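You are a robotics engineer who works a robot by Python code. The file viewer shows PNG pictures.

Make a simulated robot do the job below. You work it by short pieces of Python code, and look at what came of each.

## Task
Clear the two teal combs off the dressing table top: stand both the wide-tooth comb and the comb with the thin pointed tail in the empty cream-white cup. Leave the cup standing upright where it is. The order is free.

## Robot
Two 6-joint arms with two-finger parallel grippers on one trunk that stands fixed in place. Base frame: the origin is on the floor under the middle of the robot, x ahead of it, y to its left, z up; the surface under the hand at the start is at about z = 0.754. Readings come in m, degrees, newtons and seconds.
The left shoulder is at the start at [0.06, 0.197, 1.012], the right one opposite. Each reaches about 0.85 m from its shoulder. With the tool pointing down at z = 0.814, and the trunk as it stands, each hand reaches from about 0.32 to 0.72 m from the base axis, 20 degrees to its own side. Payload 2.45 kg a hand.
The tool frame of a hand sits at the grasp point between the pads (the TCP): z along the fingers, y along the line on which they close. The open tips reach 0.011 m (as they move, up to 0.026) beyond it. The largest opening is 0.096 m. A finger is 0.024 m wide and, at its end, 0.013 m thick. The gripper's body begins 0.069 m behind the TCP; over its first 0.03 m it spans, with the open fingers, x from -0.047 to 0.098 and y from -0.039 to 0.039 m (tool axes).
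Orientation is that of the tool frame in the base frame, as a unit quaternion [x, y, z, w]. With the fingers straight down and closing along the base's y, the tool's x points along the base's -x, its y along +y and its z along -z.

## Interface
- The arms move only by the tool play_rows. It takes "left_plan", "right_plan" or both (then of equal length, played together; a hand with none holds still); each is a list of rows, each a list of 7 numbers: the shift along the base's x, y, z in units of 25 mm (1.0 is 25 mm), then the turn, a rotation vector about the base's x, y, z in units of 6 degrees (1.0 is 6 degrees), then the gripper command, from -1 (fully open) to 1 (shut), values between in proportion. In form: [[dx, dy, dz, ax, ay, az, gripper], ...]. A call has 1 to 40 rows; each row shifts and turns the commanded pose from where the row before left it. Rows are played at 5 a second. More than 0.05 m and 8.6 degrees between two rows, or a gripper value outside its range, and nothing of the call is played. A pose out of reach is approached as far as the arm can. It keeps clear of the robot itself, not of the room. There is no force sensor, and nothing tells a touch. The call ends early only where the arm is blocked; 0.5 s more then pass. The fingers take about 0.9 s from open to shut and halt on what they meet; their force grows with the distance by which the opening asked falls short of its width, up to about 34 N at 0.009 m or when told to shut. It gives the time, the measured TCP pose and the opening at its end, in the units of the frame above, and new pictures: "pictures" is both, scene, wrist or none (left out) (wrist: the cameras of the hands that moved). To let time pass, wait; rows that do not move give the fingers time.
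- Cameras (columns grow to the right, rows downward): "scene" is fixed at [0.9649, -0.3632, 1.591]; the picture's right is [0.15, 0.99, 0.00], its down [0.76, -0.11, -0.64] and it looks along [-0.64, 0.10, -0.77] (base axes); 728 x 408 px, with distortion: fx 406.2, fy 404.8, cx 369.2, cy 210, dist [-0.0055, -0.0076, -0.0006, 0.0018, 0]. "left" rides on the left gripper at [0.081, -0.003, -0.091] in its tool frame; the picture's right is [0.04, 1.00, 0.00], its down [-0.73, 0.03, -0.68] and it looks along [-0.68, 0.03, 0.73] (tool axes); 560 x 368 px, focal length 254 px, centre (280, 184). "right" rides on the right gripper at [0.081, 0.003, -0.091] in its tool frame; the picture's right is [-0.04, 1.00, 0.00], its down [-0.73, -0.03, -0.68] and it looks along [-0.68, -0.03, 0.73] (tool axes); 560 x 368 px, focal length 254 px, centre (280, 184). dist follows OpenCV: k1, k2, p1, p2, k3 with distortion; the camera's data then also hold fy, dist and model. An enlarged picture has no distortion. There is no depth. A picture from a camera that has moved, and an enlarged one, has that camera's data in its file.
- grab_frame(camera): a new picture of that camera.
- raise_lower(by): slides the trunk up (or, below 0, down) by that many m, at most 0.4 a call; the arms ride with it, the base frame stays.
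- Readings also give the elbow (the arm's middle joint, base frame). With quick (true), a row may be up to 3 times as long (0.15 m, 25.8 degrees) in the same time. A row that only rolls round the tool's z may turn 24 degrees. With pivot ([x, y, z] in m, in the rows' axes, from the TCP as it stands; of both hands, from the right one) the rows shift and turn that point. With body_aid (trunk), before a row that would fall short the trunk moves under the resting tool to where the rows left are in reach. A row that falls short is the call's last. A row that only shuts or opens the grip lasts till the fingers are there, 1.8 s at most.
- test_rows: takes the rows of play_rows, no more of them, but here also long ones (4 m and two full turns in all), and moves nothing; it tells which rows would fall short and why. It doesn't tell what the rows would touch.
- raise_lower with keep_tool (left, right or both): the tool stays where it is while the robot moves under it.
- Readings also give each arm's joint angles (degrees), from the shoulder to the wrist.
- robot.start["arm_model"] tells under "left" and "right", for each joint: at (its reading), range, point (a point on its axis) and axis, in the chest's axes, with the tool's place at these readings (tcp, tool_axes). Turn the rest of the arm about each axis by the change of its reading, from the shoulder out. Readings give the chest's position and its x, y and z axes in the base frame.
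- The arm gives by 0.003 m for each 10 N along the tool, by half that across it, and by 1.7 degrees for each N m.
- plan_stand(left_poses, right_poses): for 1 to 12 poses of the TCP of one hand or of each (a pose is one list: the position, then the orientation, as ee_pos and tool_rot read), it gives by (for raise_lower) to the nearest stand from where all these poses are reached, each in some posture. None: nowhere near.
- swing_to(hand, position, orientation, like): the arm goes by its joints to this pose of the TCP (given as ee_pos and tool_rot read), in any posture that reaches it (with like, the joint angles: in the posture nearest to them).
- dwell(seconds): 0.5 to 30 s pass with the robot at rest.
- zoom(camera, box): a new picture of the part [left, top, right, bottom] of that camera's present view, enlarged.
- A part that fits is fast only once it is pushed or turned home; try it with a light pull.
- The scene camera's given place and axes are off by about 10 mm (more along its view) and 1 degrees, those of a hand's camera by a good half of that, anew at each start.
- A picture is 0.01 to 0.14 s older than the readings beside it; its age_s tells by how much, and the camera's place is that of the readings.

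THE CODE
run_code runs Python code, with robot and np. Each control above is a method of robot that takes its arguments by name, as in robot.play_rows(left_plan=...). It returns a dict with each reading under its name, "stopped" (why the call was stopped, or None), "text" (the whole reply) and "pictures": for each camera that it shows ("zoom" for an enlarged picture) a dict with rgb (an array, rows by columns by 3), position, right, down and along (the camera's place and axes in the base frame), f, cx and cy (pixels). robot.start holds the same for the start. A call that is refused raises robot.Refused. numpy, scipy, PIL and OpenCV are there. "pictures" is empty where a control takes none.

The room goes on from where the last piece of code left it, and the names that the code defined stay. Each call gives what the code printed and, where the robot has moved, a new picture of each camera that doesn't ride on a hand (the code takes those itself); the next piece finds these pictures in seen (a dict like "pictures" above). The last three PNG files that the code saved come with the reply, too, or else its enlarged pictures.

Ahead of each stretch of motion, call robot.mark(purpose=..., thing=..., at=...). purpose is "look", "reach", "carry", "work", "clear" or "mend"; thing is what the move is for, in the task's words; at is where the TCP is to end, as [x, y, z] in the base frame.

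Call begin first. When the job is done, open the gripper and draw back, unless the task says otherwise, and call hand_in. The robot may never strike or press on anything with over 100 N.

Request:
begin()

```text
The code runs in /workdir/runs/start0.
time: 0.0
left_ee_pos: [0.4312, -0.0777, 1.1198]
left_tool_rot: [0.001, 1.0, 0.001, -0.001]
left_opening: 0.096
left_joint angles: [-45.0, 39.0, 0.0, 62.4, -14.1, 93.0, 46.0]
left_elbow: [0.2277, 0.1215, 1.293]
right_ee_pos: [0.3136, -0.3618, 1.1176]
right_tool_rot: [0.0, 1.0, 0.0, -0.001]
right_opening: 0.0962
right_joint angles: [9.6, -11.2, 0.0, 102.6, -19.8, 85.4, -8.5]
right_elbow: [0.03, -0.3045, 1.3283]
trunk travel left (down, up): [-0.487, 0.103]
chest position: [0.0011, 0.0007, 1.0103]
chest axes: [[1.0, 0.0, -0.0004], [0.0, 1.0, 0.0], [0.0004, 0.0, 1.0]]
at 0 s; pictures: scene
```

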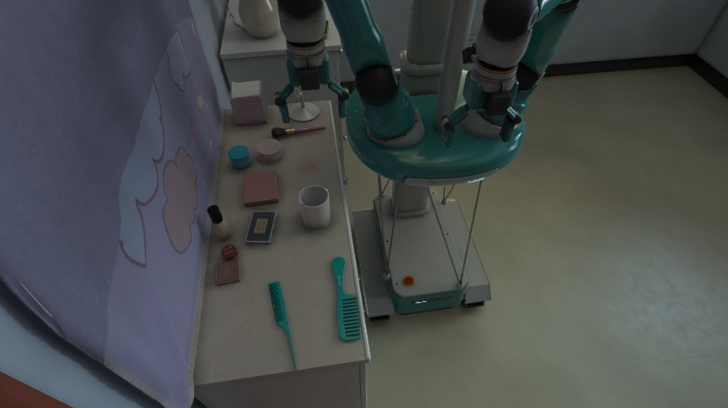

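```python
import numpy as np
from PIL import Image
print(robot.start.keys())
print(robot.start['arm_model'])
sc=robot.start['pictures']['scene']
print({k:v for k,v in sc.items() if k!='rgb'})
z=robot.zoom(camera='scene',box=[220,170,400,390])
Image.fromarray(z['pictures']['zoom']['rgb']).save('z1.png')
print({k:v for k,v in z['pictures']['zoom'].items() if k!='rgb'}, z['pictures']['zoom']['rgb'].shape)
l=robot.grab_frame(camera='left'); r=robot.grab_frame(camera='right')
Image.fromarray(l['pictures']['left']['rgb']).save('l.png')
Image.fromarray(r['pictures']['right']['rgb']).save('r.png')
print({k:v for k,v in l['pictures']['left'].items() if k!='rgb'})
print({k:v for k,v in r['pictures']['right'].items() if k!='rgb'})
```

```text
dict_keys(['stopped', 'text', 'time', 'left_ee_pos', 'left_tool_rot', 'left_opening', 'left_joint angles', 'left_elbow', 'right_ee_pos', 'right_tool_rot', 'right_opening', 'right_joint angles', 'right_elbow', 'trunk travel left (down, up)', 'chest position', 'chest axes', 'pictures', 'arm_model'])
{'left': {'at': [-44.97, 38.96, 0.0, 62.37, -14.06, 93.01, 45.95], 'range': [[-129.0, 129.0], [-84.0, 118.0], [0.0, 0.0], [2.0, 147.0], [-164.0, 164.0], [-115.0, 115.0], [-172.0, 172.0]], 'point': [[0.0596, 0.143, -0.147], [0.0596, 0.1972, 0.0015], [0.1042, 0.1821, 0.0902], [0.2279, 0.1208, 0.2829], [0.2961, 0.0625, 0.3221], [0.4307, -0.0768, 0.3325], [0.4307, -0.0768, 0.2625]], 'axis': [[-0.0004, 0.3429, 0.9394], [0.7069, 0.6645, -0.2423], [0.0, 0.0, 0.0], [0.7069, 0.6645, -0.2423], [-0.6936, 0.7184, -0.0534], [0.7194, 0.6946, 0.0002], [-0.0008, 0.0005, 1.0]], 'slides': [False, False, False, False, False, False, False], 'tcp': [0.4308, -0.0769, 0.1109], 'tool_axes': [[-1.0, 0.0009, -0.0008], [0.0009, 1.0, -0.0005], [0.0008, -0.0005, -1.0]]}, 'right':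 {'at': [9.56, -11.19, 0.0, 102.56, -19.82, 85.45, -8.51], 'range': [[-129.0, 129.0], [-84.0, 118.0], [0.0, 0.0], [2.0, 147.0], [-164.0, 164.0], [-115.0, 115.0], [-172.0, 172.0]], 'point': [[0.0596, -0.1429, -0.147], [0.0596, -0.1972, 0.0015], [0.0403, -0.2279, 0.0952], [0.0297, -0.3074, 0.3182], [0.1205, -0.3332, 0.3443], [0.3117, -0.3619, 0.329], [0.3117, -0.3619, 0.259]], 'axis': [[0.0004, 0.3429, -0.9394], [0.166, 0.9263, 0.3382], [0.0, 0.0, 0.0], [0.166, 0.9263, 0.3382], [0.9859, -0.1478, -0.079], [0.1483, 0.9889, 0.0002], [0.0004, 0.0002, -1.0]], 'slides': [False, False, False, False, False, False, False], 'tcp': [0.3118, -0.3618, 0.1074], 'tool_axes': [[-1.0, 0.0003, -0.0004], [0.0003, 1.0, 0.0002], [0.0004, 0.0002, -1.0]]}}
{'position': array([ 0.9649, -0.3632,  1.591 ]), 'right': array([0.1497, 0.9887, 0.    ]), 'down': array([ 0.7573, -0.1147, -0.6429]), 'along': array([-0.6357,  0.0962, -0.7659]), 'f': 406.2, 'cx': 369.2, 'cy': 210.0, 'fy': 404.8, 'dist': array([-0.0055, -0.0076, -0.0006,  0.0018,  0.    ]), 'model': 'radial', 'age_s': 0.086}
{'position': array([ 0.9649, -0.3632,  1.591 ]), 'right': array([0.1497, 0.9887, 0.    ]), 'down': array([ 0.7573, -0.1147, -0.6429]), 'along': array([-0.6357,  0.0962, -0.7659]), 'f': 749.0, 'cx': 474.0, 'cy': 74.0, 'age_s': 0.086} (409, 728, 3)
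{'position': array([ 0.3494, -0.0808,  1.2097]), 'right': array([-3.880e-02,  9.992e-01, -5.000e-04]), 'down': array([0.7323, 0.0288, 0.6804]), 'along': array([ 0.6799,  0.0261, -0.7329]), 'f': 253.5, 'cx': 280.0, 'cy': 184.0, 'age_s': 0.035}
{'position': array([ 0.2303, -0.3579,  1.206 ]), 'right': array([3.970e-02, 9.992e-01, 4.000e-04]), 'down': array([ 0.7344, -0.0296,  0.678 ]), 'along': array([ 0.6774, -0.0266, -0.735 ]), 'f': 253.5, 'cx': 280.0, 'cy': 184.0, 'age_s': 0.026}
at 0 s; pictures: z1.png, l.png, r.png
```

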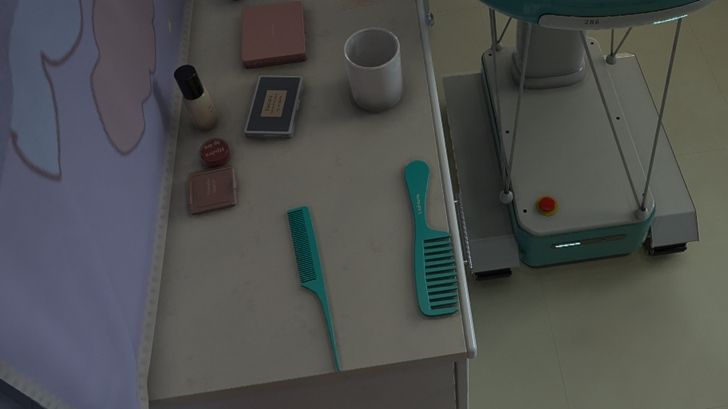

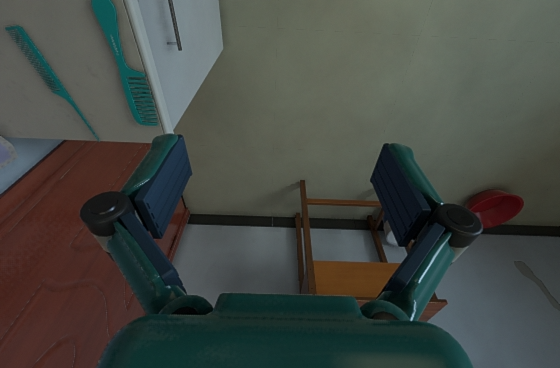

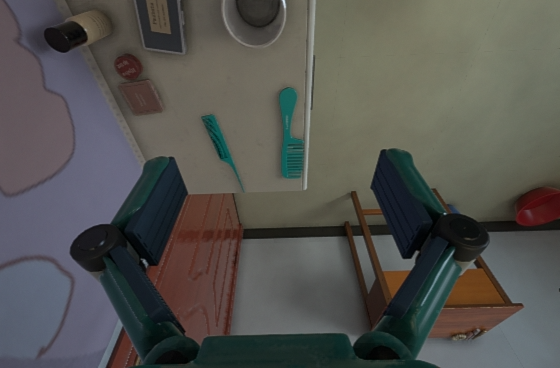

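```python
import cv2
from scipy.spatial.transform import Rotation as R
def ray(p,u,v):
    if 'dist' in p and p.get('dist') is not None:
        K=np.array([[p['f'],0,p['cx']],[0,p.get('fy',p['f']),p['cy']],[0,0,1]])
        x,y=cv2.undistortPoints(np.array([[[u,v]]],float),K,np.array(p['dist'],float))[0,0]
    else:
        x=(u-p['cx'])/p['f']; y=(v-p['cy'])/p.get('fy',p['f'])
    d=p['along']+x*p['right']+y*p['down']
    return np.array(p['position']),d/np.linalg.norm(d)
def onz(p,u,v,z):
    o,d=ray(p,u,v); return o+d*(z-o[2])/d[2]
def proj(p,P):
    d=np.array(P)-p['position']; w=d@p['along']
    return np.array([p['cx']+p['f']*(d@p['right'])/w,p['cy']+p.get('fy',p['f'])*(d@p['down'])/w])
def tri(*obs):
    A=np.zeros((3,3));b=np.zeros(3);rs=[]
    for p,u,v in obs:
        o,d=ray(p,u,v);M=np.eye(3)-np.outer(d,d);A+=M;b+=M@o;rs.append((o,M))
    X=np.linalg.solve(A,b)
    return X,[float(np.linalg.norm(M@(X-o))) for o,M in rs]
def Z(cam,box,name,gain=1.5):
    p=robot.zoom(camera=cam,box=box)['pictures']['zoom']
    Image.fromarray(np.clip(p['rgb'].astype(float)*gain,0,255).astype(np.uint8)).save(name)
    return p
np.set_printoptions(precision=4,suppress=True)
zs1=Z('scene',[220,245,445,378],'zs1.png')
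zr1=Z('right',[150,70,350,205],'zr1.png')
zl1=Z('left',[0,0,220,150],'zl1.png')
for p in (zs1,zr1,zl1): print(p['rgb'].shape,p['f'],p['cx'],p['cy'])
```

```text
(409, 728, 3) 1236.4 477.1 -107.0
(368, 560, 3) 691.1 361.8 310.8
(368, 560, 3) 621.9 686.9 451.4
at 0 s; pictures: zs1.png, zr1.png, zl1.png
```

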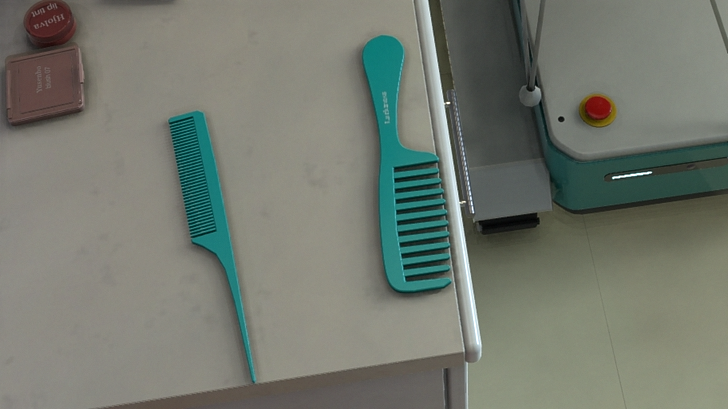

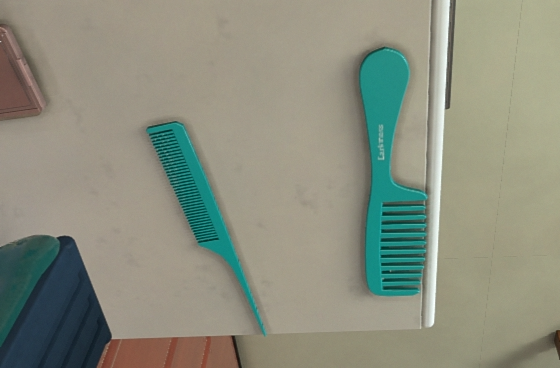

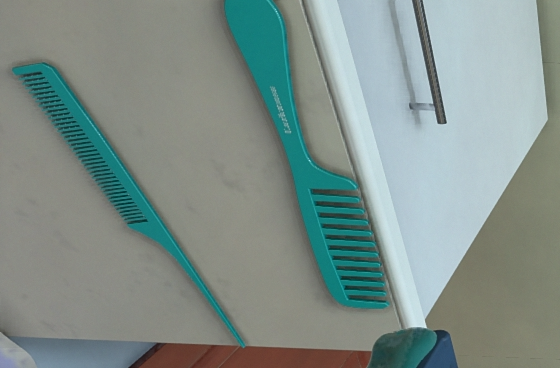

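```python
pts={'tail tip':[(zs1,254,381),(zr1,265,334),(zl1,244,346)],
'tail head teeth corner':[(zs1,169,119),(zr1,147,128),(zl1,13,68)],
'tail last tooth':[(zs1,192,240),(zr1,198,243),(zl1,129,226)],
'wide first tooth tip':[(zs1,438,158),(zr1,427,196),(zl1,356,185)],
'wide last tooth tip':[(zs1,451,282),(zr1,419,291),(zl1,388,304)],
'wide handle end':[(zs1,384,36),(zr1,385,48)],
'text':[(zs1,386,107),(zr1,381,142),(zl1,280,110)],
}
for k,o in pts.items():
    X,e=tri(*o); print(k,X,np.round(e,4))
    for ob in o: print('    ',onz(*ob,0.758))
zs2=Z('scene',[270,170,360,240],'zs2.png')
zr2=Z('right',[190,0,320,85],'zr2.png')
zs3=Z('scene',[180,60,400,260],'zs3.png')
```

```text
tail tip [ 0.6685 -0.4633  0.7514] [0.0056 0.0046 0.0073]
     [ 0.6677 -0.4673  0.758 ]
     [ 0.6684 -0.4633  0.758 ]
     [ 0.6602 -0.4486  0.758 ]
tail head teeth corner [ 0.4601 -0.5211  0.7488] [0.0064 0.005  0.0076]
     [ 0.4608 -0.5246  0.758 ]
     [ 0.461  -0.5192  0.758 ]
     [ 0.4555 -0.5021  0.758 ]
tail last tooth [ 0.5628 -0.5038  0.751 ] [0.006  0.0048 0.0077]
     [ 0.562  -0.5075  0.758 ]
     [ 0.5634 -0.5035  0.758 ]
     [ 0.5567 -0.4871  0.758 ]
wide first tooth tip [ 0.5244 -0.3196  0.7526] [0.0068 0.0042 0.0069]
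     [ 0.5242 -0.326   0.758 ]
     [ 0.5258 -0.3195  0.758 ]
     [ 0.52   -0.3092  0.758 ]
wide last tooth tip [ 0.6207 -0.3238  0.753 ] [0.006  0.0043 0.0067]
     [ 0.6202 -0.3294  0.758 ]
     [ 0.622  -0.3241  0.758 ]
     [ 0.6147 -0.3137  0.758 ]
wide handle end [ 0.4105 -0.3522  0.7582] [0.0025 0.0025]
     [ 0.4103 -0.3548  0.758 ]
     [ 0.4106 -0.3497  0.758 ]
text [ 0.4763 -0.3539  0.7536] [0.0067 0.0041 0.0068]
     [ 0.4752 -0.3599  0.758 ]
     [ 0.4786 -0.3537  0.758 ]
     [ 0.4733 -0.3436  0.758 ]
at 0 s; pictures: zs2.png, zr2.png, zs3.png
```

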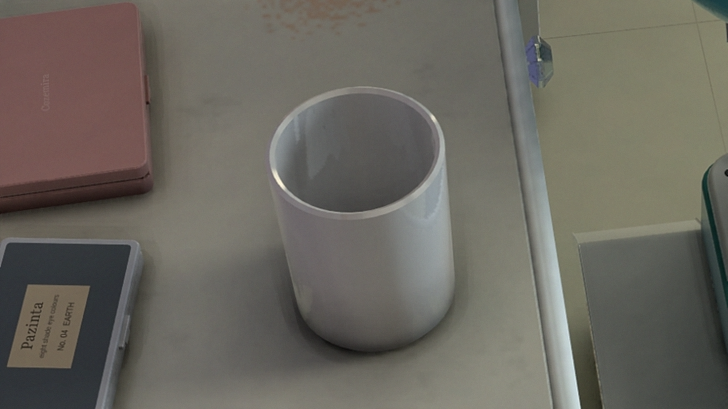

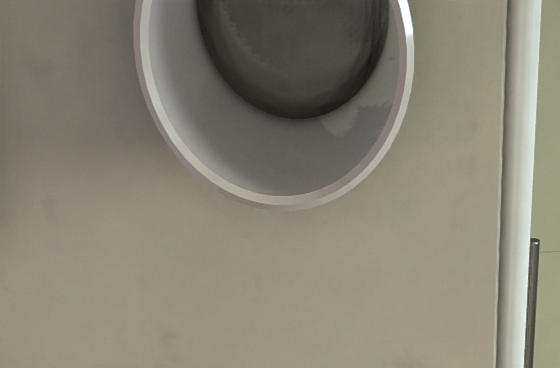

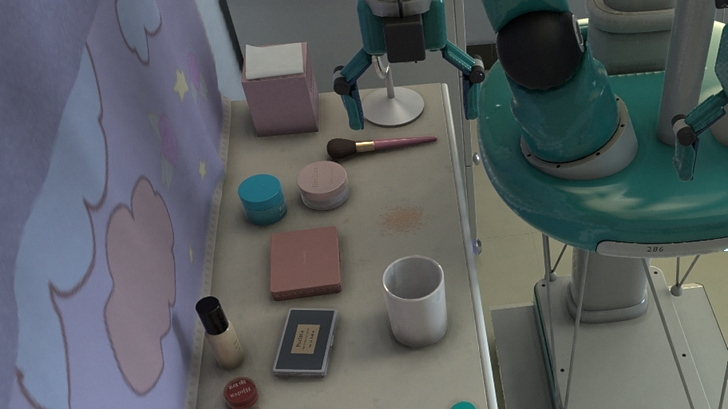

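```python
from scipy.optimize import least_squares
rim_s=[(269,160),(280,122),(310,98),(360,87),(405,95),(435,118),(445,150),(437,180),(405,208),(355,219),(310,212),(280,190)]
rim_r=[(134,30),(143,90),(175,150),(225,193),(285,210),(340,195),(385,150),(408,95),(414,45),(410,10)]
def fitc(P):
    f=lambda q:np.hypot(P[:,0]-q[0],P[:,1]-q[1])-q[2]
    s=least_squares(f,[P[:,0].mean(),P[:,1].mean(),0.04]);return s.x,np.abs(s.fun).max()
for zz in (0.83,0.84,0.85,0.86,0.87):
    print(zz,fitc(np.array([onz(zs2,*p,zz) for p in rim_s])),fitc(np.array([onz(zr2,*p,zz) for p in rim_r])))
bot=[(296,305),(315,332),(345,348),(375,351),(410,343),(440,320),(453,295)]
print(fitc(np.array([onz(zs2,*p,0.758) for p in bot])))
botr=[(200,20),(215,65),(250,102),(300,118),(345,103),(375,68),(388,20)]
print(fitc(np.array([onz(zr2,*p,0.762) for p in botr])))
zs4=Z('scene',[320,310,400,375],'zs4.png')
zr3=Z('right',[355,135,465,265],'zr3.png',2.2)
zs5=Z('scene',[260,60,370,135],'zs5.png',2.0)
```

```text
0.83 (array([ 0.2666, -0.3989,  0.0387]), np.float64(0.0010690715696062003)) (array([ 0.2864, -0.3926,  0.0401]), np.float64(0.0003979244108085825))
0.84 (array([ 0.2758, -0.3984,  0.0382]), np.float64(0.0010550233223815195)) (array([ 0.2849, -0.3917,  0.0391]), np.float64(0.00038734131430494256))
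0.85 (array([ 0.2849, -0.3979,  0.0376]), np.float64(0.001040975074949678)) (array([ 0.2834, -0.3907,  0.038 ]), np.float64(0.00037675821790048025))
0.86 (array([ 0.2941, -0.3974,  0.0371]), np.float64(0.0010269268277174476)) (array([ 0.2819, -0.3898,  0.0369]), np.float64(0.00036617512142135544))
0.87 (array([ 0.3033, -0.397 ,  0.0366]), np.float64(0.0010128785804004586)) (array([ 0.2804, -0.3889,  0.0359]), np.float64(0.00035559202501302817))
(array([ 0.2848, -0.3993,  0.0358]), np.float64(0.0005081060526412953))
(array([ 0.2835, -0.3912,  0.0317]), np.float64(0.00028019025535348796))
at 0 s; pictures: zs4.png, zr3.png, zs5.png
```

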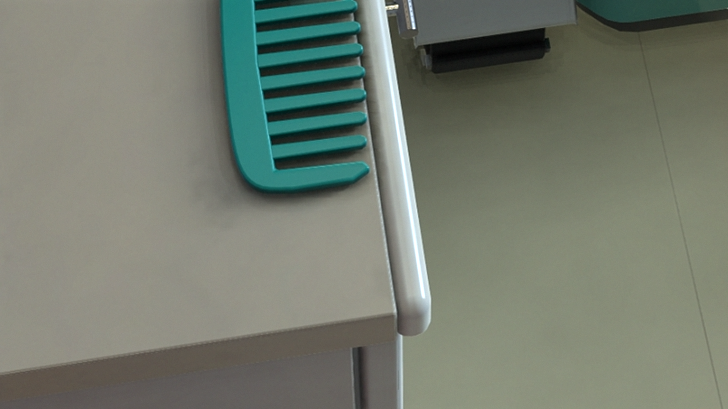

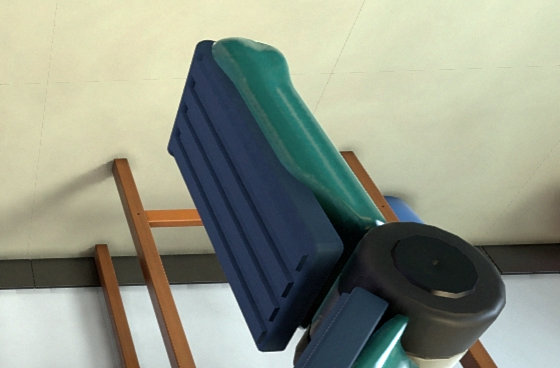

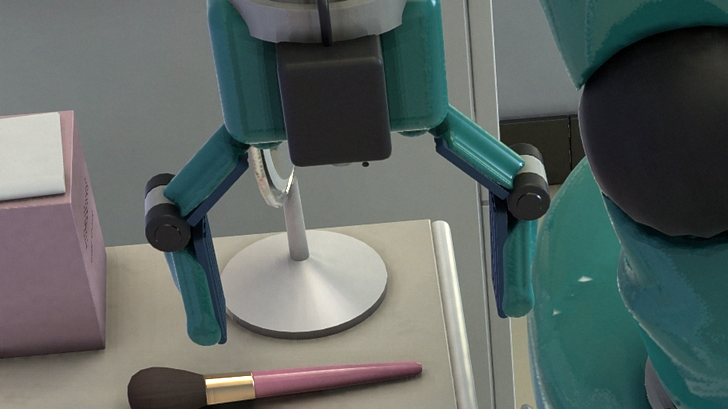

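```python
am=robot.start['arm_model']['right']
chest=np.array(robot.start['chest position'])
Q0=np.array(am['at']);AX=np.array(am['axis']);PT=np.array(am['point']);RG=np.array(am['range'])
def fk(q,dz=0,full=False):
    Rm=np.eye(3);t=np.zeros(3);P=[]
    for i in range(7):
        P.append(Rm@PT[i]+t+chest+[0,0,dz])
        if i==2: continue
        Ri=R.from_rotvec(AX[i]/np.linalg.norm(AX[i])*np.radians(q[i]-Q0[i])).as_matrix()
        t=t+Rm@(PT[i]-Ri@PT[i]);Rm=Rm@Ri
    p=Rm@np.array(am['tcp'])+t+chest+[0,0,dz];Ro=Rm@np.array(am['tool_axes']).T
    return (p,Ro,np.array(P)) if full else (p,Ro)
idx=[0,1,3,4,5,6]
def ik(p,Ro,q0,dz=0):
    def f(x):
        q=np.zeros(7);q[idx]=x;pp,RR=fk(q,dz)
        return np.r_[(pp-p)*1000,R.from_matrix(RR@Ro.T).as_rotvec()*200]
    s=least_squares(f,np.array(q0)[idx]);q=np.zeros(7);q[idx]=s.x
    return q,np.linalg.norm(s.fun)
DOWN=np.diag([-1.,1,-1])
def ori(yaw,back):  # back>0: fingers point backward (-x at yaw 0)
    return R.from_euler('z',yaw,degrees=True).as_matrix()@R.from_euler('y',back,degrees=True).as_matrix()@DOWN
print(fk(Q0)[0])
np.set_printoptions(precision=3,suppress=True,linewidth=160)
for dz in (0,0.09):
  for yaw in (-20,0,20,40,60):
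    for back in (60,70,80):
      for zz in (0.91,1.02):
        q=Q0.copy()
        for b in np.linspace(0,1,4):
            q,e=ik(np.array([0.28,-0.393,zz]),ori(yaw*b,back*b),q,dz)
        P=fk(q,dz,True)[2]
        print(dz,yaw,back,zz,np.round(q),round(e,1),'elbow',P[3],'wrist',P[5])
# top view
def topview(p,x0,x1,y0,y1,z,s=4000):
    xs=np.arange(x0,x1,1/s);ys=np.arange(y0,y1,1/s)
    X,Y=np.meshgrid(xs,ys,indexing='ij')
    D=np.stack([X,Y,np.full_like(X,z)],-1)-p['position']
    w=D@p['along'];u=p['cx']+p['f']*(D@p['right'])/w;v=p['cy']+p['f']*(D@p['down'])/w
    im=cv2.remap(p['rgb'],u.astype(np.float32),v.astype(np.float32),cv2.INTER_CUBIC)
    im=np.clip(im*1.5,0,255).astype(np.uint8).copy()
    for x in np.arange(np.ceil(x0*50)/50,x1,0.02):
        r_=int(round((x-x0)*s));cv2.line(im,(0,r_),(im.shape[1],r_),(255,255,0),1);cv2.putText(im,'%.2f'%x,(2,r_-2),0,0.4,(255,255,255),1)
    for y in np.arange(np.ceil(y0*50)/50,y1,0.02):
        c=int(round((y-y0)*s));cv2.line(im,(c,0),(c,im.shape[0]),(255,255,0),1);cv2.putText(im,'%.2f'%y,(c+2,12),0,0.4,(255,255,255),1)
    return im
Image.fromarray(topview(zr1,0.39,0.69,-0.56,-0.29,0.758,3000)).save('top_r.png')
Image.fromarray(topview(zs1,0.39,0.69,-0.56,-0.29,0.758,3000)).save('top_s.png')
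```

```text
[ 0.3129 -0.3611  1.1177]
0 -20 60 0.91 [ 31.  36.   0.  93. -20. 103.   4.] 0.0 elbow [ 0.252 -0.392  1.208] wrist [ 0.46  -0.459  1.021]
0 -20 60 1.02 [ 27.  25.   0.  89. -18. 118.   3.] 0.0 elbow [ 0.216 -0.37   1.254] wrist [ 0.46  -0.459  1.131]
0 -20 70 0.91 [ 32.  42.   0.  89. -20. 111.   4.] 0.0 elbow [ 0.272 -0.399  1.178] wrist [ 0.476 -0.464  0.986]
0 -20 70 1.02 [ 28.  31.   0.  87. -18. 125.   3.] 0.0 elbow [ 0.238 -0.378  1.233] wrist [ 0.476 -0.464  1.096]
0 -20 80 0.91 [ 33.  48.   0.  85. -19. 119.   5.] 0.0 elbow [ 0.288 -0.404  1.148] wrist [ 0.485 -0.468  0.948]
0 -20 80 1.02 [ 29.  36.   0.  85. -18. 131.   4.] 0.0 elbow [ 0.255 -0.386  1.211] wrist [ 0.485 -0.468  1.058]
0 0 60 0.91 [ 24.  35.   0. 100. -31. 100.  -1.] 0.0 elbow [ 0.264 -0.368  1.218] wrist [ 0.472 -0.393  1.021]
0 0 60 1.02 [ 19.  24.   0.  95. -30. 115.  -6.] 0.0 elbow [ 0.222 -0.349  1.265] wrist [ 0.472 -0.393  1.131]
0 0 70 0.91 [ 24.  42.   0.  95. -31. 108.  -1.] 0.0 elbow [ 0.287 -0.371  1.19 ] wrist [ 0.488 -0.393  0.986]
0 0 70 1.02 [ 20.  30.   0.  93. -31. 122.  -5.] 0.0 elbow [ 0.246 -0.353  1.245] wrist [ 0.488 -0.393  1.096]
0 0 80 0.91 [ 25.  47.   0.  92. -32. 116.  -0.] 0.0 elbow [ 0.305 -0.374  1.161] wrist [ 0.498 -0.393  0.948]
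0 0 80 1.02 [ 21.  35.   0.  92. -31. 128.  -5.] 0.0 elbow [ 0.266 -0.358  1.224] wrist [ 0.498 -0.393  1.058]
0 20 60 0.91 [ 17.  34.   0. 109. -42.  96.  -6.] 0.0 elbow [ 0.267 -0.343  1.233] wrist [ 0.46  -0.327  1.021]
0 20 60 1.02 [ 12.  22.   0. 105. -40. 110. -14.] 0.0 elbow [ 0.215 -0.328  1.28 ] wrist [ 0.46  -0.327  1.131]
0 20 70 0.91 [ 17.  40.   0. 105. -43. 104.  -4.] 0.0 elbow [ 0.293 -0.343  1.207] wrist [ 0.476 -0.322  0.986]
0 20 70 1.02 [ 12.  27.   0. 103. -42. 117. -12.] 0.0 elbow [ 0.242 -0.329  1.263] wrist [ 0.476 -0.322  1.096]
0 20 80 0.91 [ 18.  46.   0. 102. -43. 111.  -2.] 0.0 elbow [ 0.314 -0.344  1.178] wrist [ 0.485 -0.318  0.948]
0 20 80 1.02 [ 13.  33.   0. 103. -43. 123. -10.] 0.0 elbow [ 0.265 -0.331  1.243] wrist [ 0.485 -0.318  1.058]
0 40 60 0.91 [ 10.  31.   0. 120. -53.  90.  -8.] 0.0 elbow [ 0.262 -0.322  1.25 ] wrist [ 0.427 -0.27   1.021]
0 40 60 1.02 [  4.  18.   0. 116. -50. 104. -19.] 0.0 elbow [ 0.197 -0.312  1.297] wrist [ 0.427 -0.27   1.131]
0 40 70 0.91 [ 10.  38.   0. 117. -54.  98.  -4.] 0.0 elbow [ 0.291 -0.318  1.225] wrist [ 0.44  -0.259  0.986]
0 40 70 1.02 [  5.  24.   0. 116. -52. 110. -16.] 0.0 elbow [ 0.227 -0.309  1.282] wrist [ 0.44  -0.259  1.096]
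0 40 80 0.91 [ 11.  44.   0. 115. -55. 106.  -1.] 0.0 elbow [ 0.316 -0.316  1.196] wrist [ 0.447 -0.253  0.948]
0 40 80 1.02 [  5.  29.   0. 115. -54. 116. -13.] 0.0 elbow [ 0.254 -0.308  1.264] wrist [ 0.447 -0.253  1.058]
0 60 60 0.91 [  5.  28.   0. 133. -66.  85.  -7.] 0.0 elbow [ 0.251 -0.306  1.267] wrist [ 0.376 -0.227  1.021]
0 60 60 1.02 [ -2.  12.   0. 128. -60.  98. -24.] 0.0 elbow [ 0.167 -0.302  1.313] wrist [ 0.376 -0.227  1.131]
0 60 70 0.91 [  4.  36.   0. 131. -66.  93.  -2.] 0.0 elbow [ 0.285 -0.298  1.242] wrist [ 0.384 -0.213  0.986]
0 60 70 1.02 [ -2.  19.   0. 129. -62. 104. -19.] 0.0 elbow [ 0.201 -0.296  1.301] wrist [ 0.384 -0.213  1.096]
0 60 80 0.91 [  5.  43.   0. 129. -66. 101.   2.] 0.0 elbow [ 0.314 -0.293  1.211] wrist [ 0.389 -0.204  0.948]
0 60 80 1.02 [ -2.  25.   0. 129. -64. 110. -13.] 0.0 elbow [ 0.234 -0.291  1.284] wrist [ 0.389 -0.204  1.058]
0.09 -20 60 0.91 [ 34.  47.   0.  92. -22.  93.   6.] 0.0 elbow [ 0.282 -0.409  1.241] wrist [ 0.46  -0.459  1.021]
0.09 -20 60 1.02 [ 31.  34.   0.  93. -20. 105.   4.] 0.0 elbow [ 0.245 -0.388  1.308] wrist [ 0.46  -0.459  1.131]
0.09 -20 70 0.91 [ 35.  53.   0.  85. -22. 103.   5.] 0.0 elbow [ 0.298 -0.412  1.205] wrist [ 0.476 -0.464  0.986]
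0.09 -20 70 1.02 [ 31.  40.   0.  89. -19. 113.   4.] 0.0 elbow [ 0.266 -0.395  1.28 ] wrist [ 0.476 -0.464  1.096]
0.09 -20 80 0.91 [ 36.  60.   0.  78. -21. 113.   5.] 0.0 elbow [ 0.309 -0.413  1.169] wrist [ 0.485 -0.468  0.948]
0.09 -20 80 1.02 [ 32.  45.   0.  85. -19. 121.   5.] 0.0 elbow [ 0.282 -0.401  1.251] wrist [ 0.485 -0.468  1.058]
0.09 0 60 0.91 [ 27.  47.   0.  98. -33.  91.   2.] 0.0 elbow [ 0.299 -0.382  1.25 ] wrist [ 0.472 -0.393  1.021]
0.09 0 60 1.02 [ 23.  33.   0.  99. -31. 103.  -2.] 0.0 elbow [ 0.256 -0.364  1.319] wrist [ 0.472 -0.393  1.131]
0.09 0 70 0.91 [ 28.  53.   0.  92. -33. 101.   2.] 0.0 elbow [ 0.317 -0.382  1.217] wrist [ 0.488 -0.393  0.986]
0.09 0 70 1.02 [ 24.  39.   0.  96. -31. 111.  -2.] 0.0 elbow [ 0.28  -0.368  1.292] wrist [ 0.488 -0.393  1.096]
0.09 0 80 0.91 [ 28.  60.   0.  86. -34. 110.   2.] 0.0 elbow [ 0.33  -0.381  1.182] wrist [ 0.498 -0.393  0.948]
0.09 0 80 1.02 [ 25.  45.   0.  92. -32. 118.  -1.] 0.0 elbow [ 0.298 -0.371  1.264] wrist [ 0.498 -0.393  1.058]
0.09 20 60 0.91 [ 21.  46.   0. 107. -45.  87.  -0.] 0.0 elbow [ 0.309 -0.355  1.264] wrist [ 0.46  -0.327  1.021]
0.09 20 60 1.02 [ 16.  31.   0. 109. -41.  98.  -7.] 0.0 elbow [ 0.257 -0.34   1.334] wrist [ 0.46  -0.327  1.131]
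0.09 20 70 0.91 [ 21.  53.   0. 102. -45.  96.   1.] 0.0 elbow [ 0.329 -0.352  1.231] wrist [ 0.476 -0.322  0.986]
0.09 20 70 1.02 [ 16.  38.   0. 106. -42. 106.  -5.] 0.0 elbow [ 0.284 -0.341  1.309] wrist [ 0.476 -0.322  1.096]
0.09 20 80 0.91 [ 22.  59.   0.  96. -45. 105.   2.] 0.0 elbow [ 0.345 -0.35   1.197] wrist [ 0.485 -0.318  0.948]
0.09 20 80 1.02 [ 17.  43.   0. 103. -43. 113.  -3.] 0.0 elbow [ 0.305 -0.342  1.282] wrist [ 0.485 -0.318  1.058]
0.09 40 60 0.91 [ 15.  45.   0. 118. -58.  82.   1.] 0.0 elbow [ 0.314 -0.332  1.278] wrist [ 0.427 -0.27   1.021]
0.09 40 60 1.02 [  9.  29.   0. 120. -52.  93. -10.] 0.0 elbow [ 0.25  -0.32   1.351] wrist [ 0.427 -0.27   1.131]
0.09 40 70 0.91 [ 15.  52.   0. 114. -58.  91.   3.] 0.0 elbow [ 0.336 -0.325  1.246] wrist [ 0.44  -0.259  0.986]
0.09 40 70 1.02 [  9.  35.   0. 118. -53. 100.  -6.] 0.0 elbow [ 0.28  -0.316  1.328] wrist [ 0.44  -0.259  1.096]
0.09 40 80 0.91 [ 15.  58.   0. 109. -57. 100.   5.] 0.0 elbow [ 0.353 -0.322  1.211] wrist [ 0.447 -0.253  0.948]
0.09 40 80 1.02 [ 10.  42.   0. 116. -54. 107.  -3.] 0.0 elbow [ 0.305 -0.315  1.301] wrist [ 0.447 -0.253  1.058]
0.09 60 60 0.91 [ 10.  44.   0. 131. -73.  79.   5.] 0.0 elbow [ 0.316 -0.313  1.288] wrist [ 0.376 -0.227  1.021]
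0.09 60 60 1.02 [  3.  25.   0. 132. -64.  87. -10.] 0.0 elbow [ 0.235 -0.305  1.369] wrist [ 0.376 -0.227  1.131]
0.09 60 70 0.91 [ 10.  52.   0. 127. -72.  88.   8.] 0.0 elbow [ 0.341 -0.303  1.255] wrist [ 0.384 -0.213  0.986]
0.09 60 70 1.02 [  3.  32.   0. 131. -65.  94.  -5.] 0.0 elbow [ 0.27  -0.297  1.346] wrist [ 0.384 -0.213  1.096]
0.09 60 80 0.91 [ 10.  59.   0. 123. -70.  97.  11.] 0.0 elbow [ 0.36  -0.297  1.219] wrist [ 0.389 -0.204  0.948]
0.09 60 80 1.02 [  4.  40.   0. 130. -66. 102.   0.] 0.0 elbow [ 0.301 -0.292  1.317] wrist [ 0.389 -0.204  1.058]
at 0 s; pictures: top_r.png, top_s.png
```

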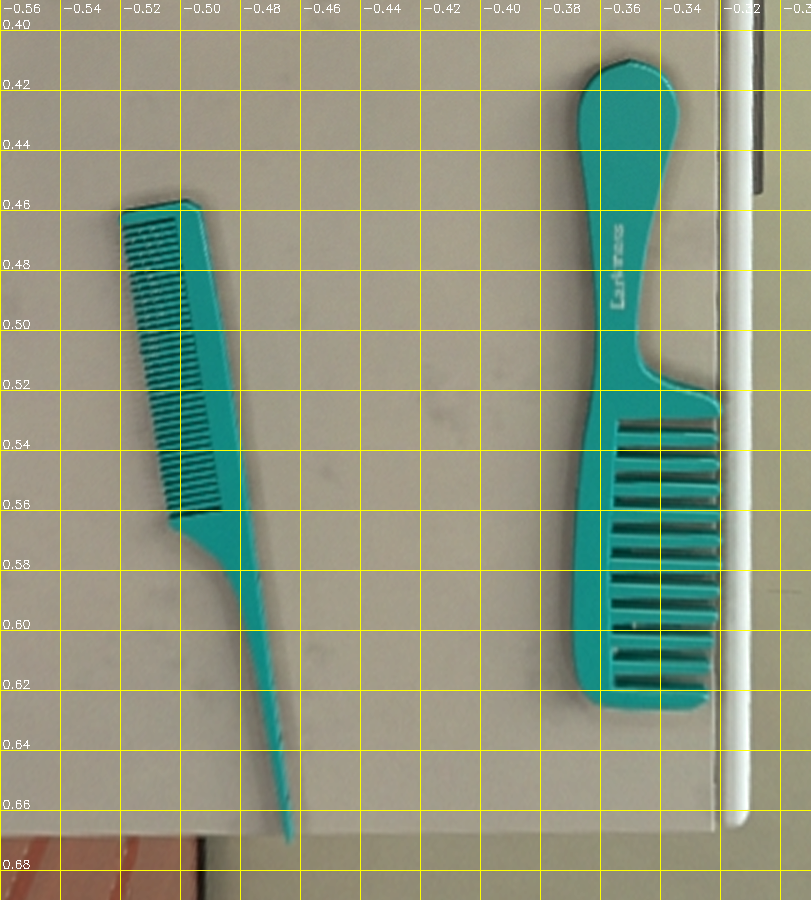

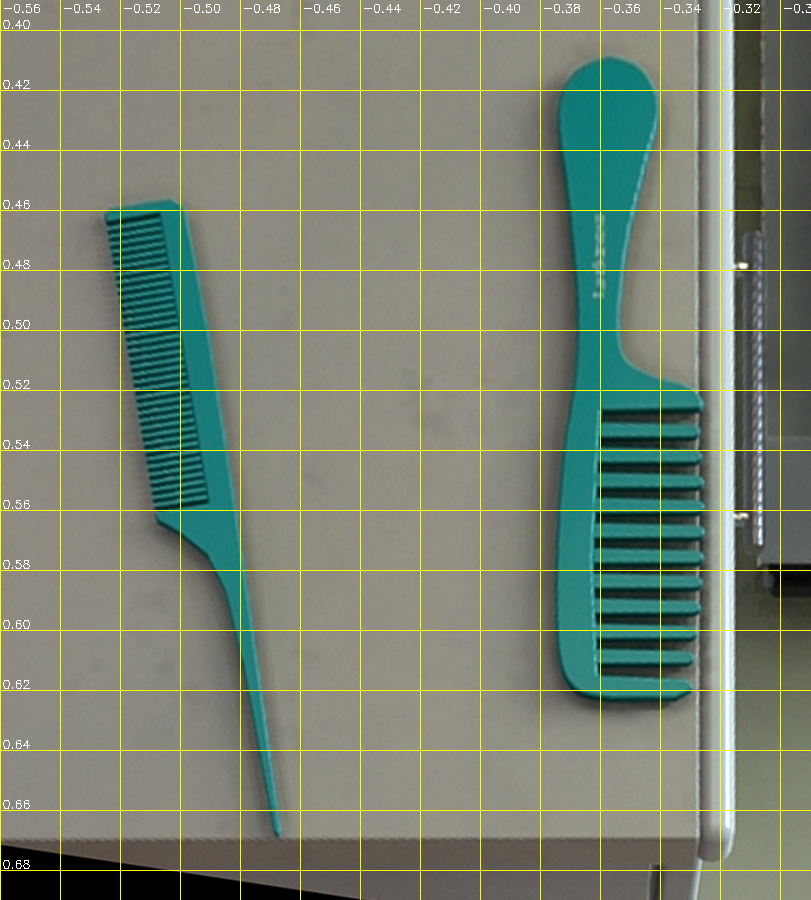

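```python
from scipy.interpolate import CubicSpline, PchipInterpolator
from scipy.spatial.transform import RotationSpline, Slerp
state=robot.start
def cur():
    return np.array(state['right_ee_pos']),R.from_quat(state['right_tool_rot']).as_matrix()
def G(op): return float(np.clip(1-op/0.048,-1,1))
def to_rows(poses,grips,start=None):
    p0,R0=start if start is not None else cur()
    rows=[]
    for (p,Ro),g in zip(poses,grips):
        rows.append([*((np.array(p)-p0)/0.025),*(np.degrees(R.from_matrix(Ro@R0.T).as_rotvec())/6),g])
        p0,R0=np.array(p),Ro
    return [[float(x) for x in r] for r in rows]
def ease(n,k=0.7):
    t=np.arange(1,n+1)/n
    return (1-k)*t+k*(0.5-0.5*np.cos(np.pi*t))
def line(p1,R1,n,start=None,k=0.7):
    p0,R0=start if start is not None else cur()
    sl=Slerp([0,1],R.from_matrix([R0,R1]))
    return [(p0+(np.array(p1)-p0)*s,sl(min(s,1)).as_matrix()) for s in ease(n,k)]
def play(rows,pictures='wrist'):
    global state
    state=robot.play_rows(right_plan=rows,pictures=pictures)
    print('stopped',state['stopped'],'t',state['time'],'pos',state['right_ee_pos'],'rot',state['right_tool_rot'],'open',state['right_opening'],'q',state['right_joint angles'])
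    return state
np.set_printoptions(precision=4,suppress=True,linewidth=160)
Rg=ori(-1,-6)
T=np.array([0.489,-0.3545,0.756])
pg=T-0.026*Rg[:,2]
cup=np.array([0.284,-0.392,0.849])
for yaw in (30,40):
    Rp=ori(yaw,72)
    poses=[(pg+[0,0,0.05],Rg),(pg,Rg),(pg+[0,0,0.06],Rg),(np.array([0.38,-0.37,0.98]),ori(yaw/2,36)),(np.array([0.285,-0.39,1.03]),Rp),(np.array([0.285,-0.39,0.9]),Rp),(np.array([0.34,-0.345,0.95]),Rp)]
    print(robot.test_rows(right_plan=to_rows(poses,[0]*len(poses)))['text'])
```

```text
right hand would fall short: row 5 (row 5: joint 5 at its end (1 is at the shoulder); short by 0.007 m and 3.0 degrees; another posture of the arm reaches the last pose; with body_aid the robot looks for a place from which the rows are in reach)
every row is in reach
at 0 s; pictures: scene
```

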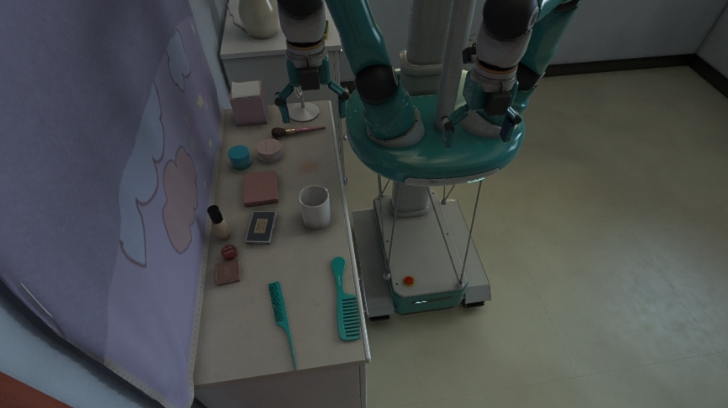

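```python
robot.mark(purpose='reach',thing='wide-tooth comb',at=[float(x) for x in pg])
n=12
poses=line(pg+[0,0,0.045],Rg,n)
grips=[G(0.096+(0.04-0.096)*min(1,(i+1)/8)) for i in range(n)]
s=play(to_rows(poses,grips))
w1=s['pictures']['right']
Image.fromarray(np.clip(w1['rgb']*1.5,0,255).astype(np.uint8)).save('w1.png')
zw1=Z('right',[190,70,370,200],'zw1.png')
zs6=Z('scene',[290,230,400,320],'zs6.png',2)
print({k:v for k,v in w1.items() if k!='rgb'})
```

```text
stopped None t 3.6 pos [0.4848, -0.354, 0.8276] rot [0.008, 0.998, -0.002, 0.055] open 0.0399 q [18.5, 30.3, 0.0, 106.0, -30.9, 34.8, 5.4]
{'position': array([ 0.3926, -0.3485,  0.9085]), 'right': array([0.0535, 0.9986, 0.0001]), 'down': array([ 0.6535, -0.0351,  0.7561]), 'along': array([ 0.755 , -0.0404, -0.6544]), 'f': 253.5, 'cx': 280.0, 'cy': 184.0, 'age_s': 0.025}
at 4 s; pictures: scene, w1.png, zw1.png, zs6.png
```

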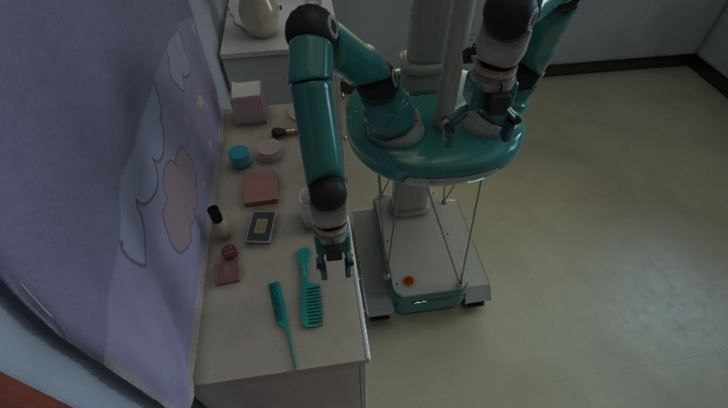

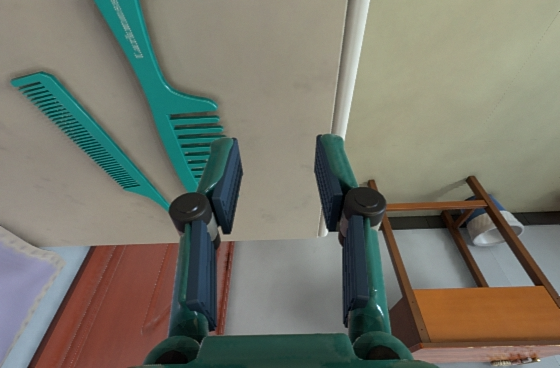

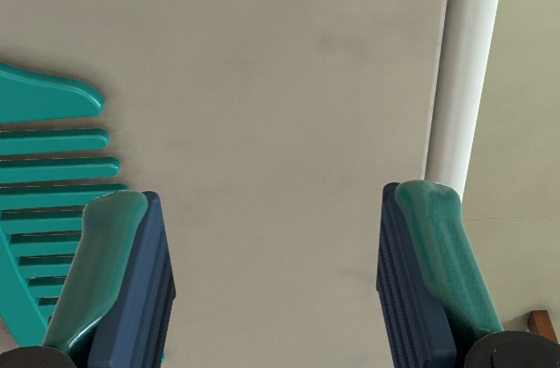

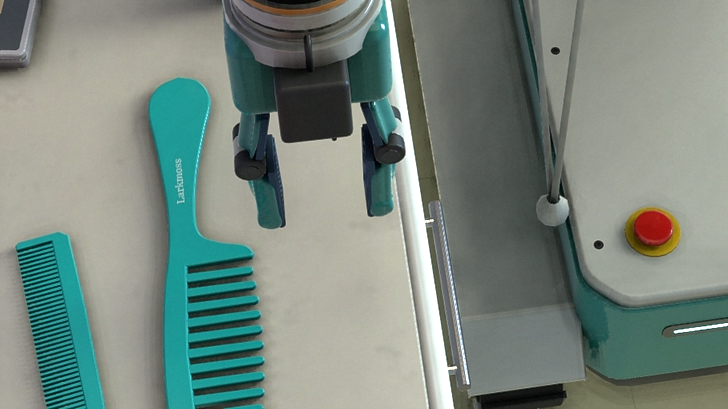

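```python
zs7=Z('scene',[220,235,445,378],'zs7.png')
zw2=Z('right',[0,0,370,245],'zw2.png')
a=topview(zs7,0.37,0.69,-0.56,-0.36,0.758,2800)
b=topview(zw2,0.37,0.69,-0.56,-0.36,0.758,2800)
Image.fromarray(np.hstack([a,b])).save('top2.png')
f1=robot.grab_frame(camera='scene');
d=np.abs(f1['pictures']['scene']['rgb'].astype(float)-robot.start['pictures']['scene']['rgb']).mean(-1)
zs8=Z('scene',[180,60,400,260],'zs8.png')
print(f1.get('time'))
```

```text
None
at 4 s; pictures: zw2.png, top2.png, zs8.png
```

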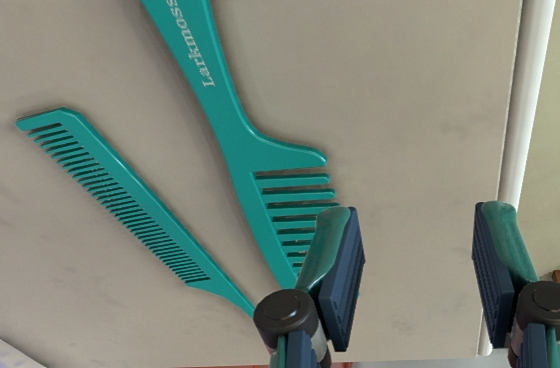

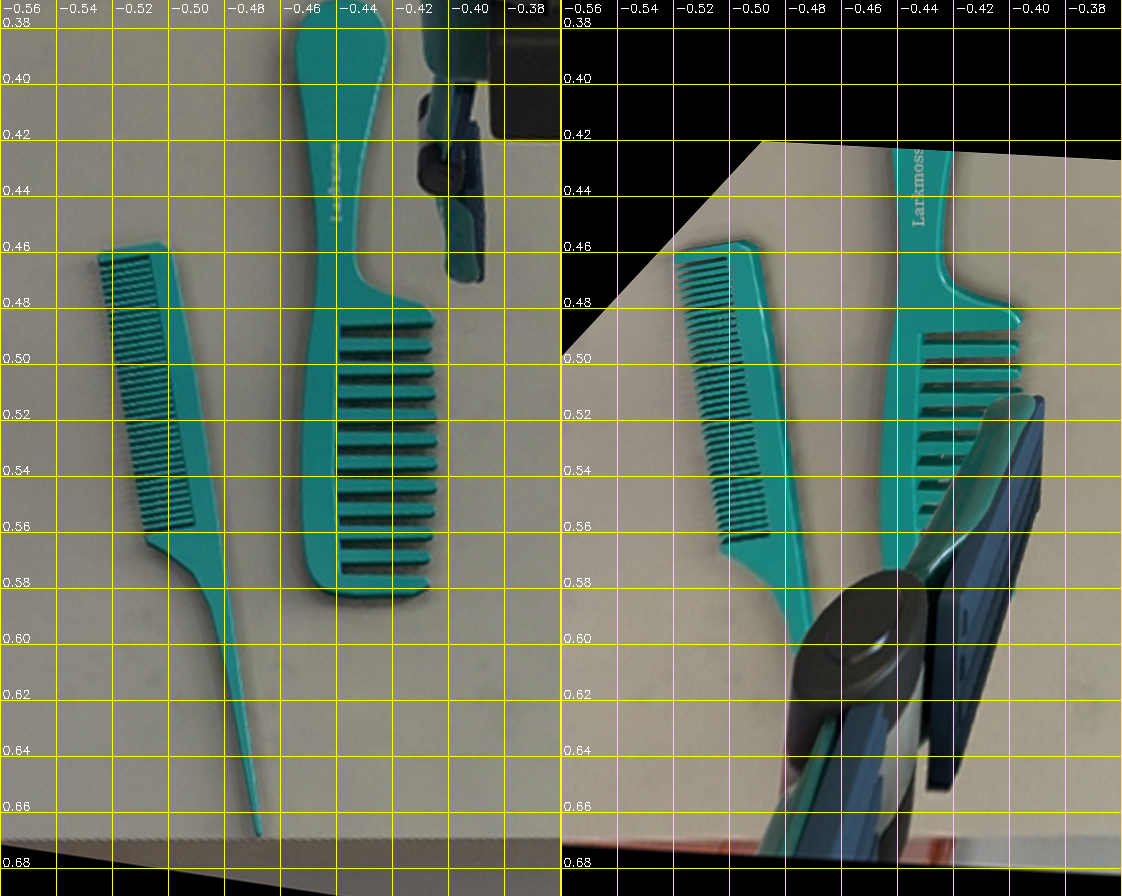

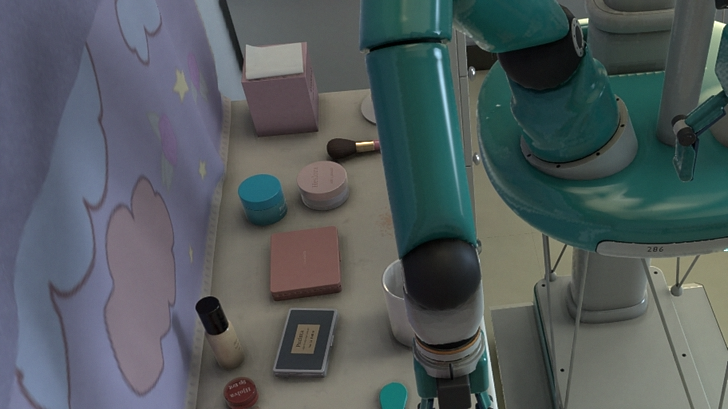

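```python
def totool(p,st):
    pos=np.array(st['right_ee_pos']);Ro=R.from_quat(st['right_tool_rot']).as_matrix()
    q=dict(p);q['position']=Ro.T@(p['position']-pos)
    for k in('right','down','along'):q[k]=Ro.T@p[k]
    return q
def onplane(p,u,v,ax,val):
    o,d=ray(p,u,v);return o+d*(val-o[ax])/d[ax]
t0=totool(zr3,robot.start);t1=totool(zw1,state)
print(t0['position'],t1['position'],t0['along'],t1['along'])
print('open near',onplane(t0,198,42,1,0.048),'far',onplane(t0,168,150,1,0.048), 'base',onplane(t0,258,350,1,0.048))
print('open near x',onplane(t0,198,42,0,0.011),'far',onplane(t0,168,150,0,-0.011))
for nm,uv,xx,yy in(('Rnear',(385,185),0.011,0.02),('Rfar',(377,287),-0.011,0.02),('Lnear',(159,195),0.011,-0.02),('Lfar',(175,295),-0.011,-0.02)):
    print(nm,onplane(t1,*uv,0,xx),onplane(t1,*uv,1,yy))
pts={'tail head teeth corner':[(zr1,147,128),(zw2,17,123),(zs1,169,119)],
'tail last tooth':[(zr1,198,243),(zw2,187,284),(zs1,192,240)],
'tail top corner':[(zr1,177,122),(zw2,63,109),(zs1,197,110)],
'table corner':[(zr1,420,329),(zw2,477,357),(zs1,463,352)],
}
for k,o in pts.items():
    print(k,tri(*o[:2]),tri(*o[1:]))
zw3=Z('right',[0,55,200,215],'zw3.png')
zw4=Z('right',[80,0,240,150],'zw4.png')
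zs9=Z('scene',[280,240,340,335],'zs9.png')
```

```text
[ 0.0835  0.0039 -0.0882] [ 0.0828  0.0038 -0.0906] [-0.6789 -0.0266  0.7336] [-0.679  -0.0261  0.7336]
open near [0.0135 0.048  0.0086] far [-0.0109  0.048   0.0085] base [-0.0068  0.048  -0.0356]
open near x [0.011  0.0496 0.0121] far [-0.011   0.0481  0.0087]
Rnear [0.011  0.0203 0.0236] [0.0123 0.02   0.0215]
Rfar [-0.011   0.0197  0.0206] [-0.0126  0.02    0.0225]
Lnear [ 0.011  -0.0214  0.0226] [ 0.015  -0.02    0.0163]
Lfar [-0.011  -0.0212  0.0199] [-0.0066 -0.02    0.0148]
tail head teeth corner (array([ 0.4612, -0.5195,  0.7574]), [5.611161779454602e-05, 5.611161779432105e-05]) (array([ 0.4612, -0.5236,  0.7558]), [0.0019401748088222926, 0.0019401748088222045])
tail last tooth (array([ 0.5654, -0.5035,  0.7569]), [0.0011542671978721347, 0.0011542671978723843]) (array([ 0.5643, -0.5047,  0.7591]), [0.002928614600217444, 0.0029286146002175306])
tail top corner (array([ 0.4576, -0.4974,  0.7561]), [0.000505174952419387, 0.0005051749524191844]) (array([ 0.4566, -0.5017,  0.7548]), [0.002881742596824153, 0.0028817425968240083])
table corner (array([ 0.6668, -0.3203,  0.7584]), [0.0022234247598697235, 0.0022234247598697126]) (array([ 0.6686, -0.323 ,  0.757 ]), [0.005093715058895887, 0.00509371505889597])
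at 4 s; pictures: zw3.png, zw4.png, zs9.png
```

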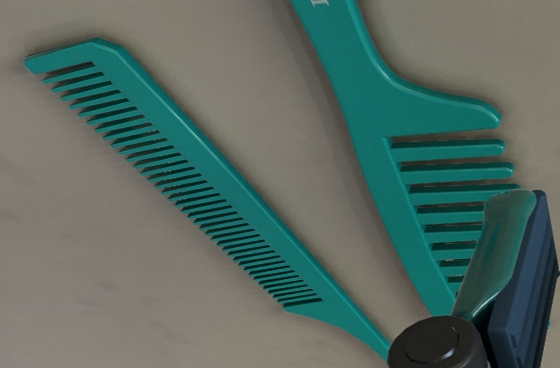

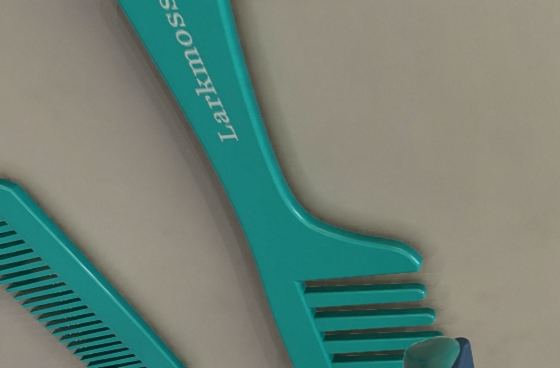

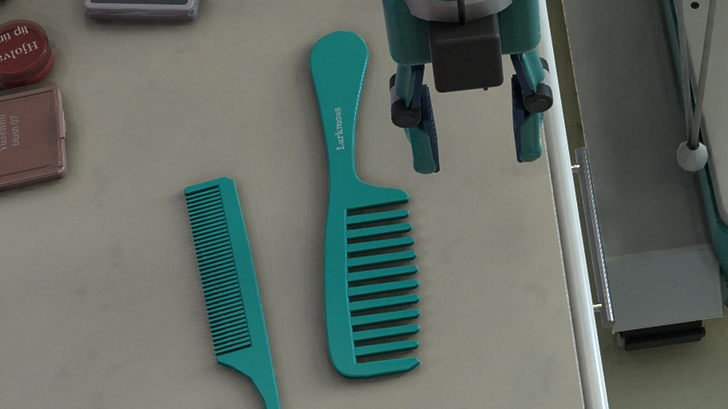

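```python
Rg=ori(-2,-6)
T=np.array([0.450,-0.432,0.7555])
pg=T-0.0257*Rg[:,2]
robot.mark(purpose='reach',thing='wide-tooth comb',at=[float(x) for x in pg])
def bez(ctrl,s):
    c=[np.array(x,float) for x in ctrl]
    while len(c)>1: c=[a+(b-a)*s for a,b in zip(c[:-1],c[1:])]
    return c[0]
p0,R0=cur()
sl=Slerp([0,1],R.from_matrix([R0,Rg]))
n=8
poses=[(bez([p0,[pg[0]+0.005,pg[1]+0.01,p0[2]],pg+[0,0,0.035],pg],s),sl(min(1,s*1.3)).as_matrix()) for s in ease(n,0.6)]
for p,_ in poses: print(p)
s=play(to_rows(poses,[G(0.04)]*n))
w2=s['pictures']['right']
Image.fromarray(np.clip(w2['rgb']*1.5,0,255).astype(np.uint8)).save('w2.png')
zw5=Z('right',[190,70,370,200],'zw5.png')
zs10=Z('scene',[270,235,350,300],'zs10.png',2)
print({k:v for k,v in w2.items() if k!='rgb'}, pg, fk(np.array(state['right_joint angles']))[0])
```

```text
[ 0.4781 -0.3679  0.8274]
[ 0.4693 -0.3865  0.8263]
[ 0.4606 -0.4046  0.8233]
[ 0.4539 -0.4184  0.8175]
[ 0.4498 -0.4267  0.8088]
[ 0.448  -0.4305  0.7984]
[ 0.4474 -0.4317  0.7883]
[ 0.4473 -0.4319  0.7811]
stopped None t 5.7 pos [0.4473, -0.4322, 0.7804] rot [0.019, 0.999, 0.001, 0.049] open 0.0399 q [31.4, 33.0, 0.0, 105.3, -29.5, 29.3, -5.9]
{'position': array([ 0.3557, -0.4257,  0.8621]), 'right': array([0.0796, 0.9968, 0.0067]), 'down': array([ 0.6612, -0.0579,  0.7479]), 'along': array([ 0.746 , -0.055 , -0.6637]), 'f': 253.5, 'cx': 280.0, 'cy': 184.0, 'age_s': 0.018} [ 0.4473 -0.4319  0.7811] [ 0.4482 -0.4311  0.7827]
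at 6 s; pictures: scene, w2.png, zw5.png, zs10.png
```

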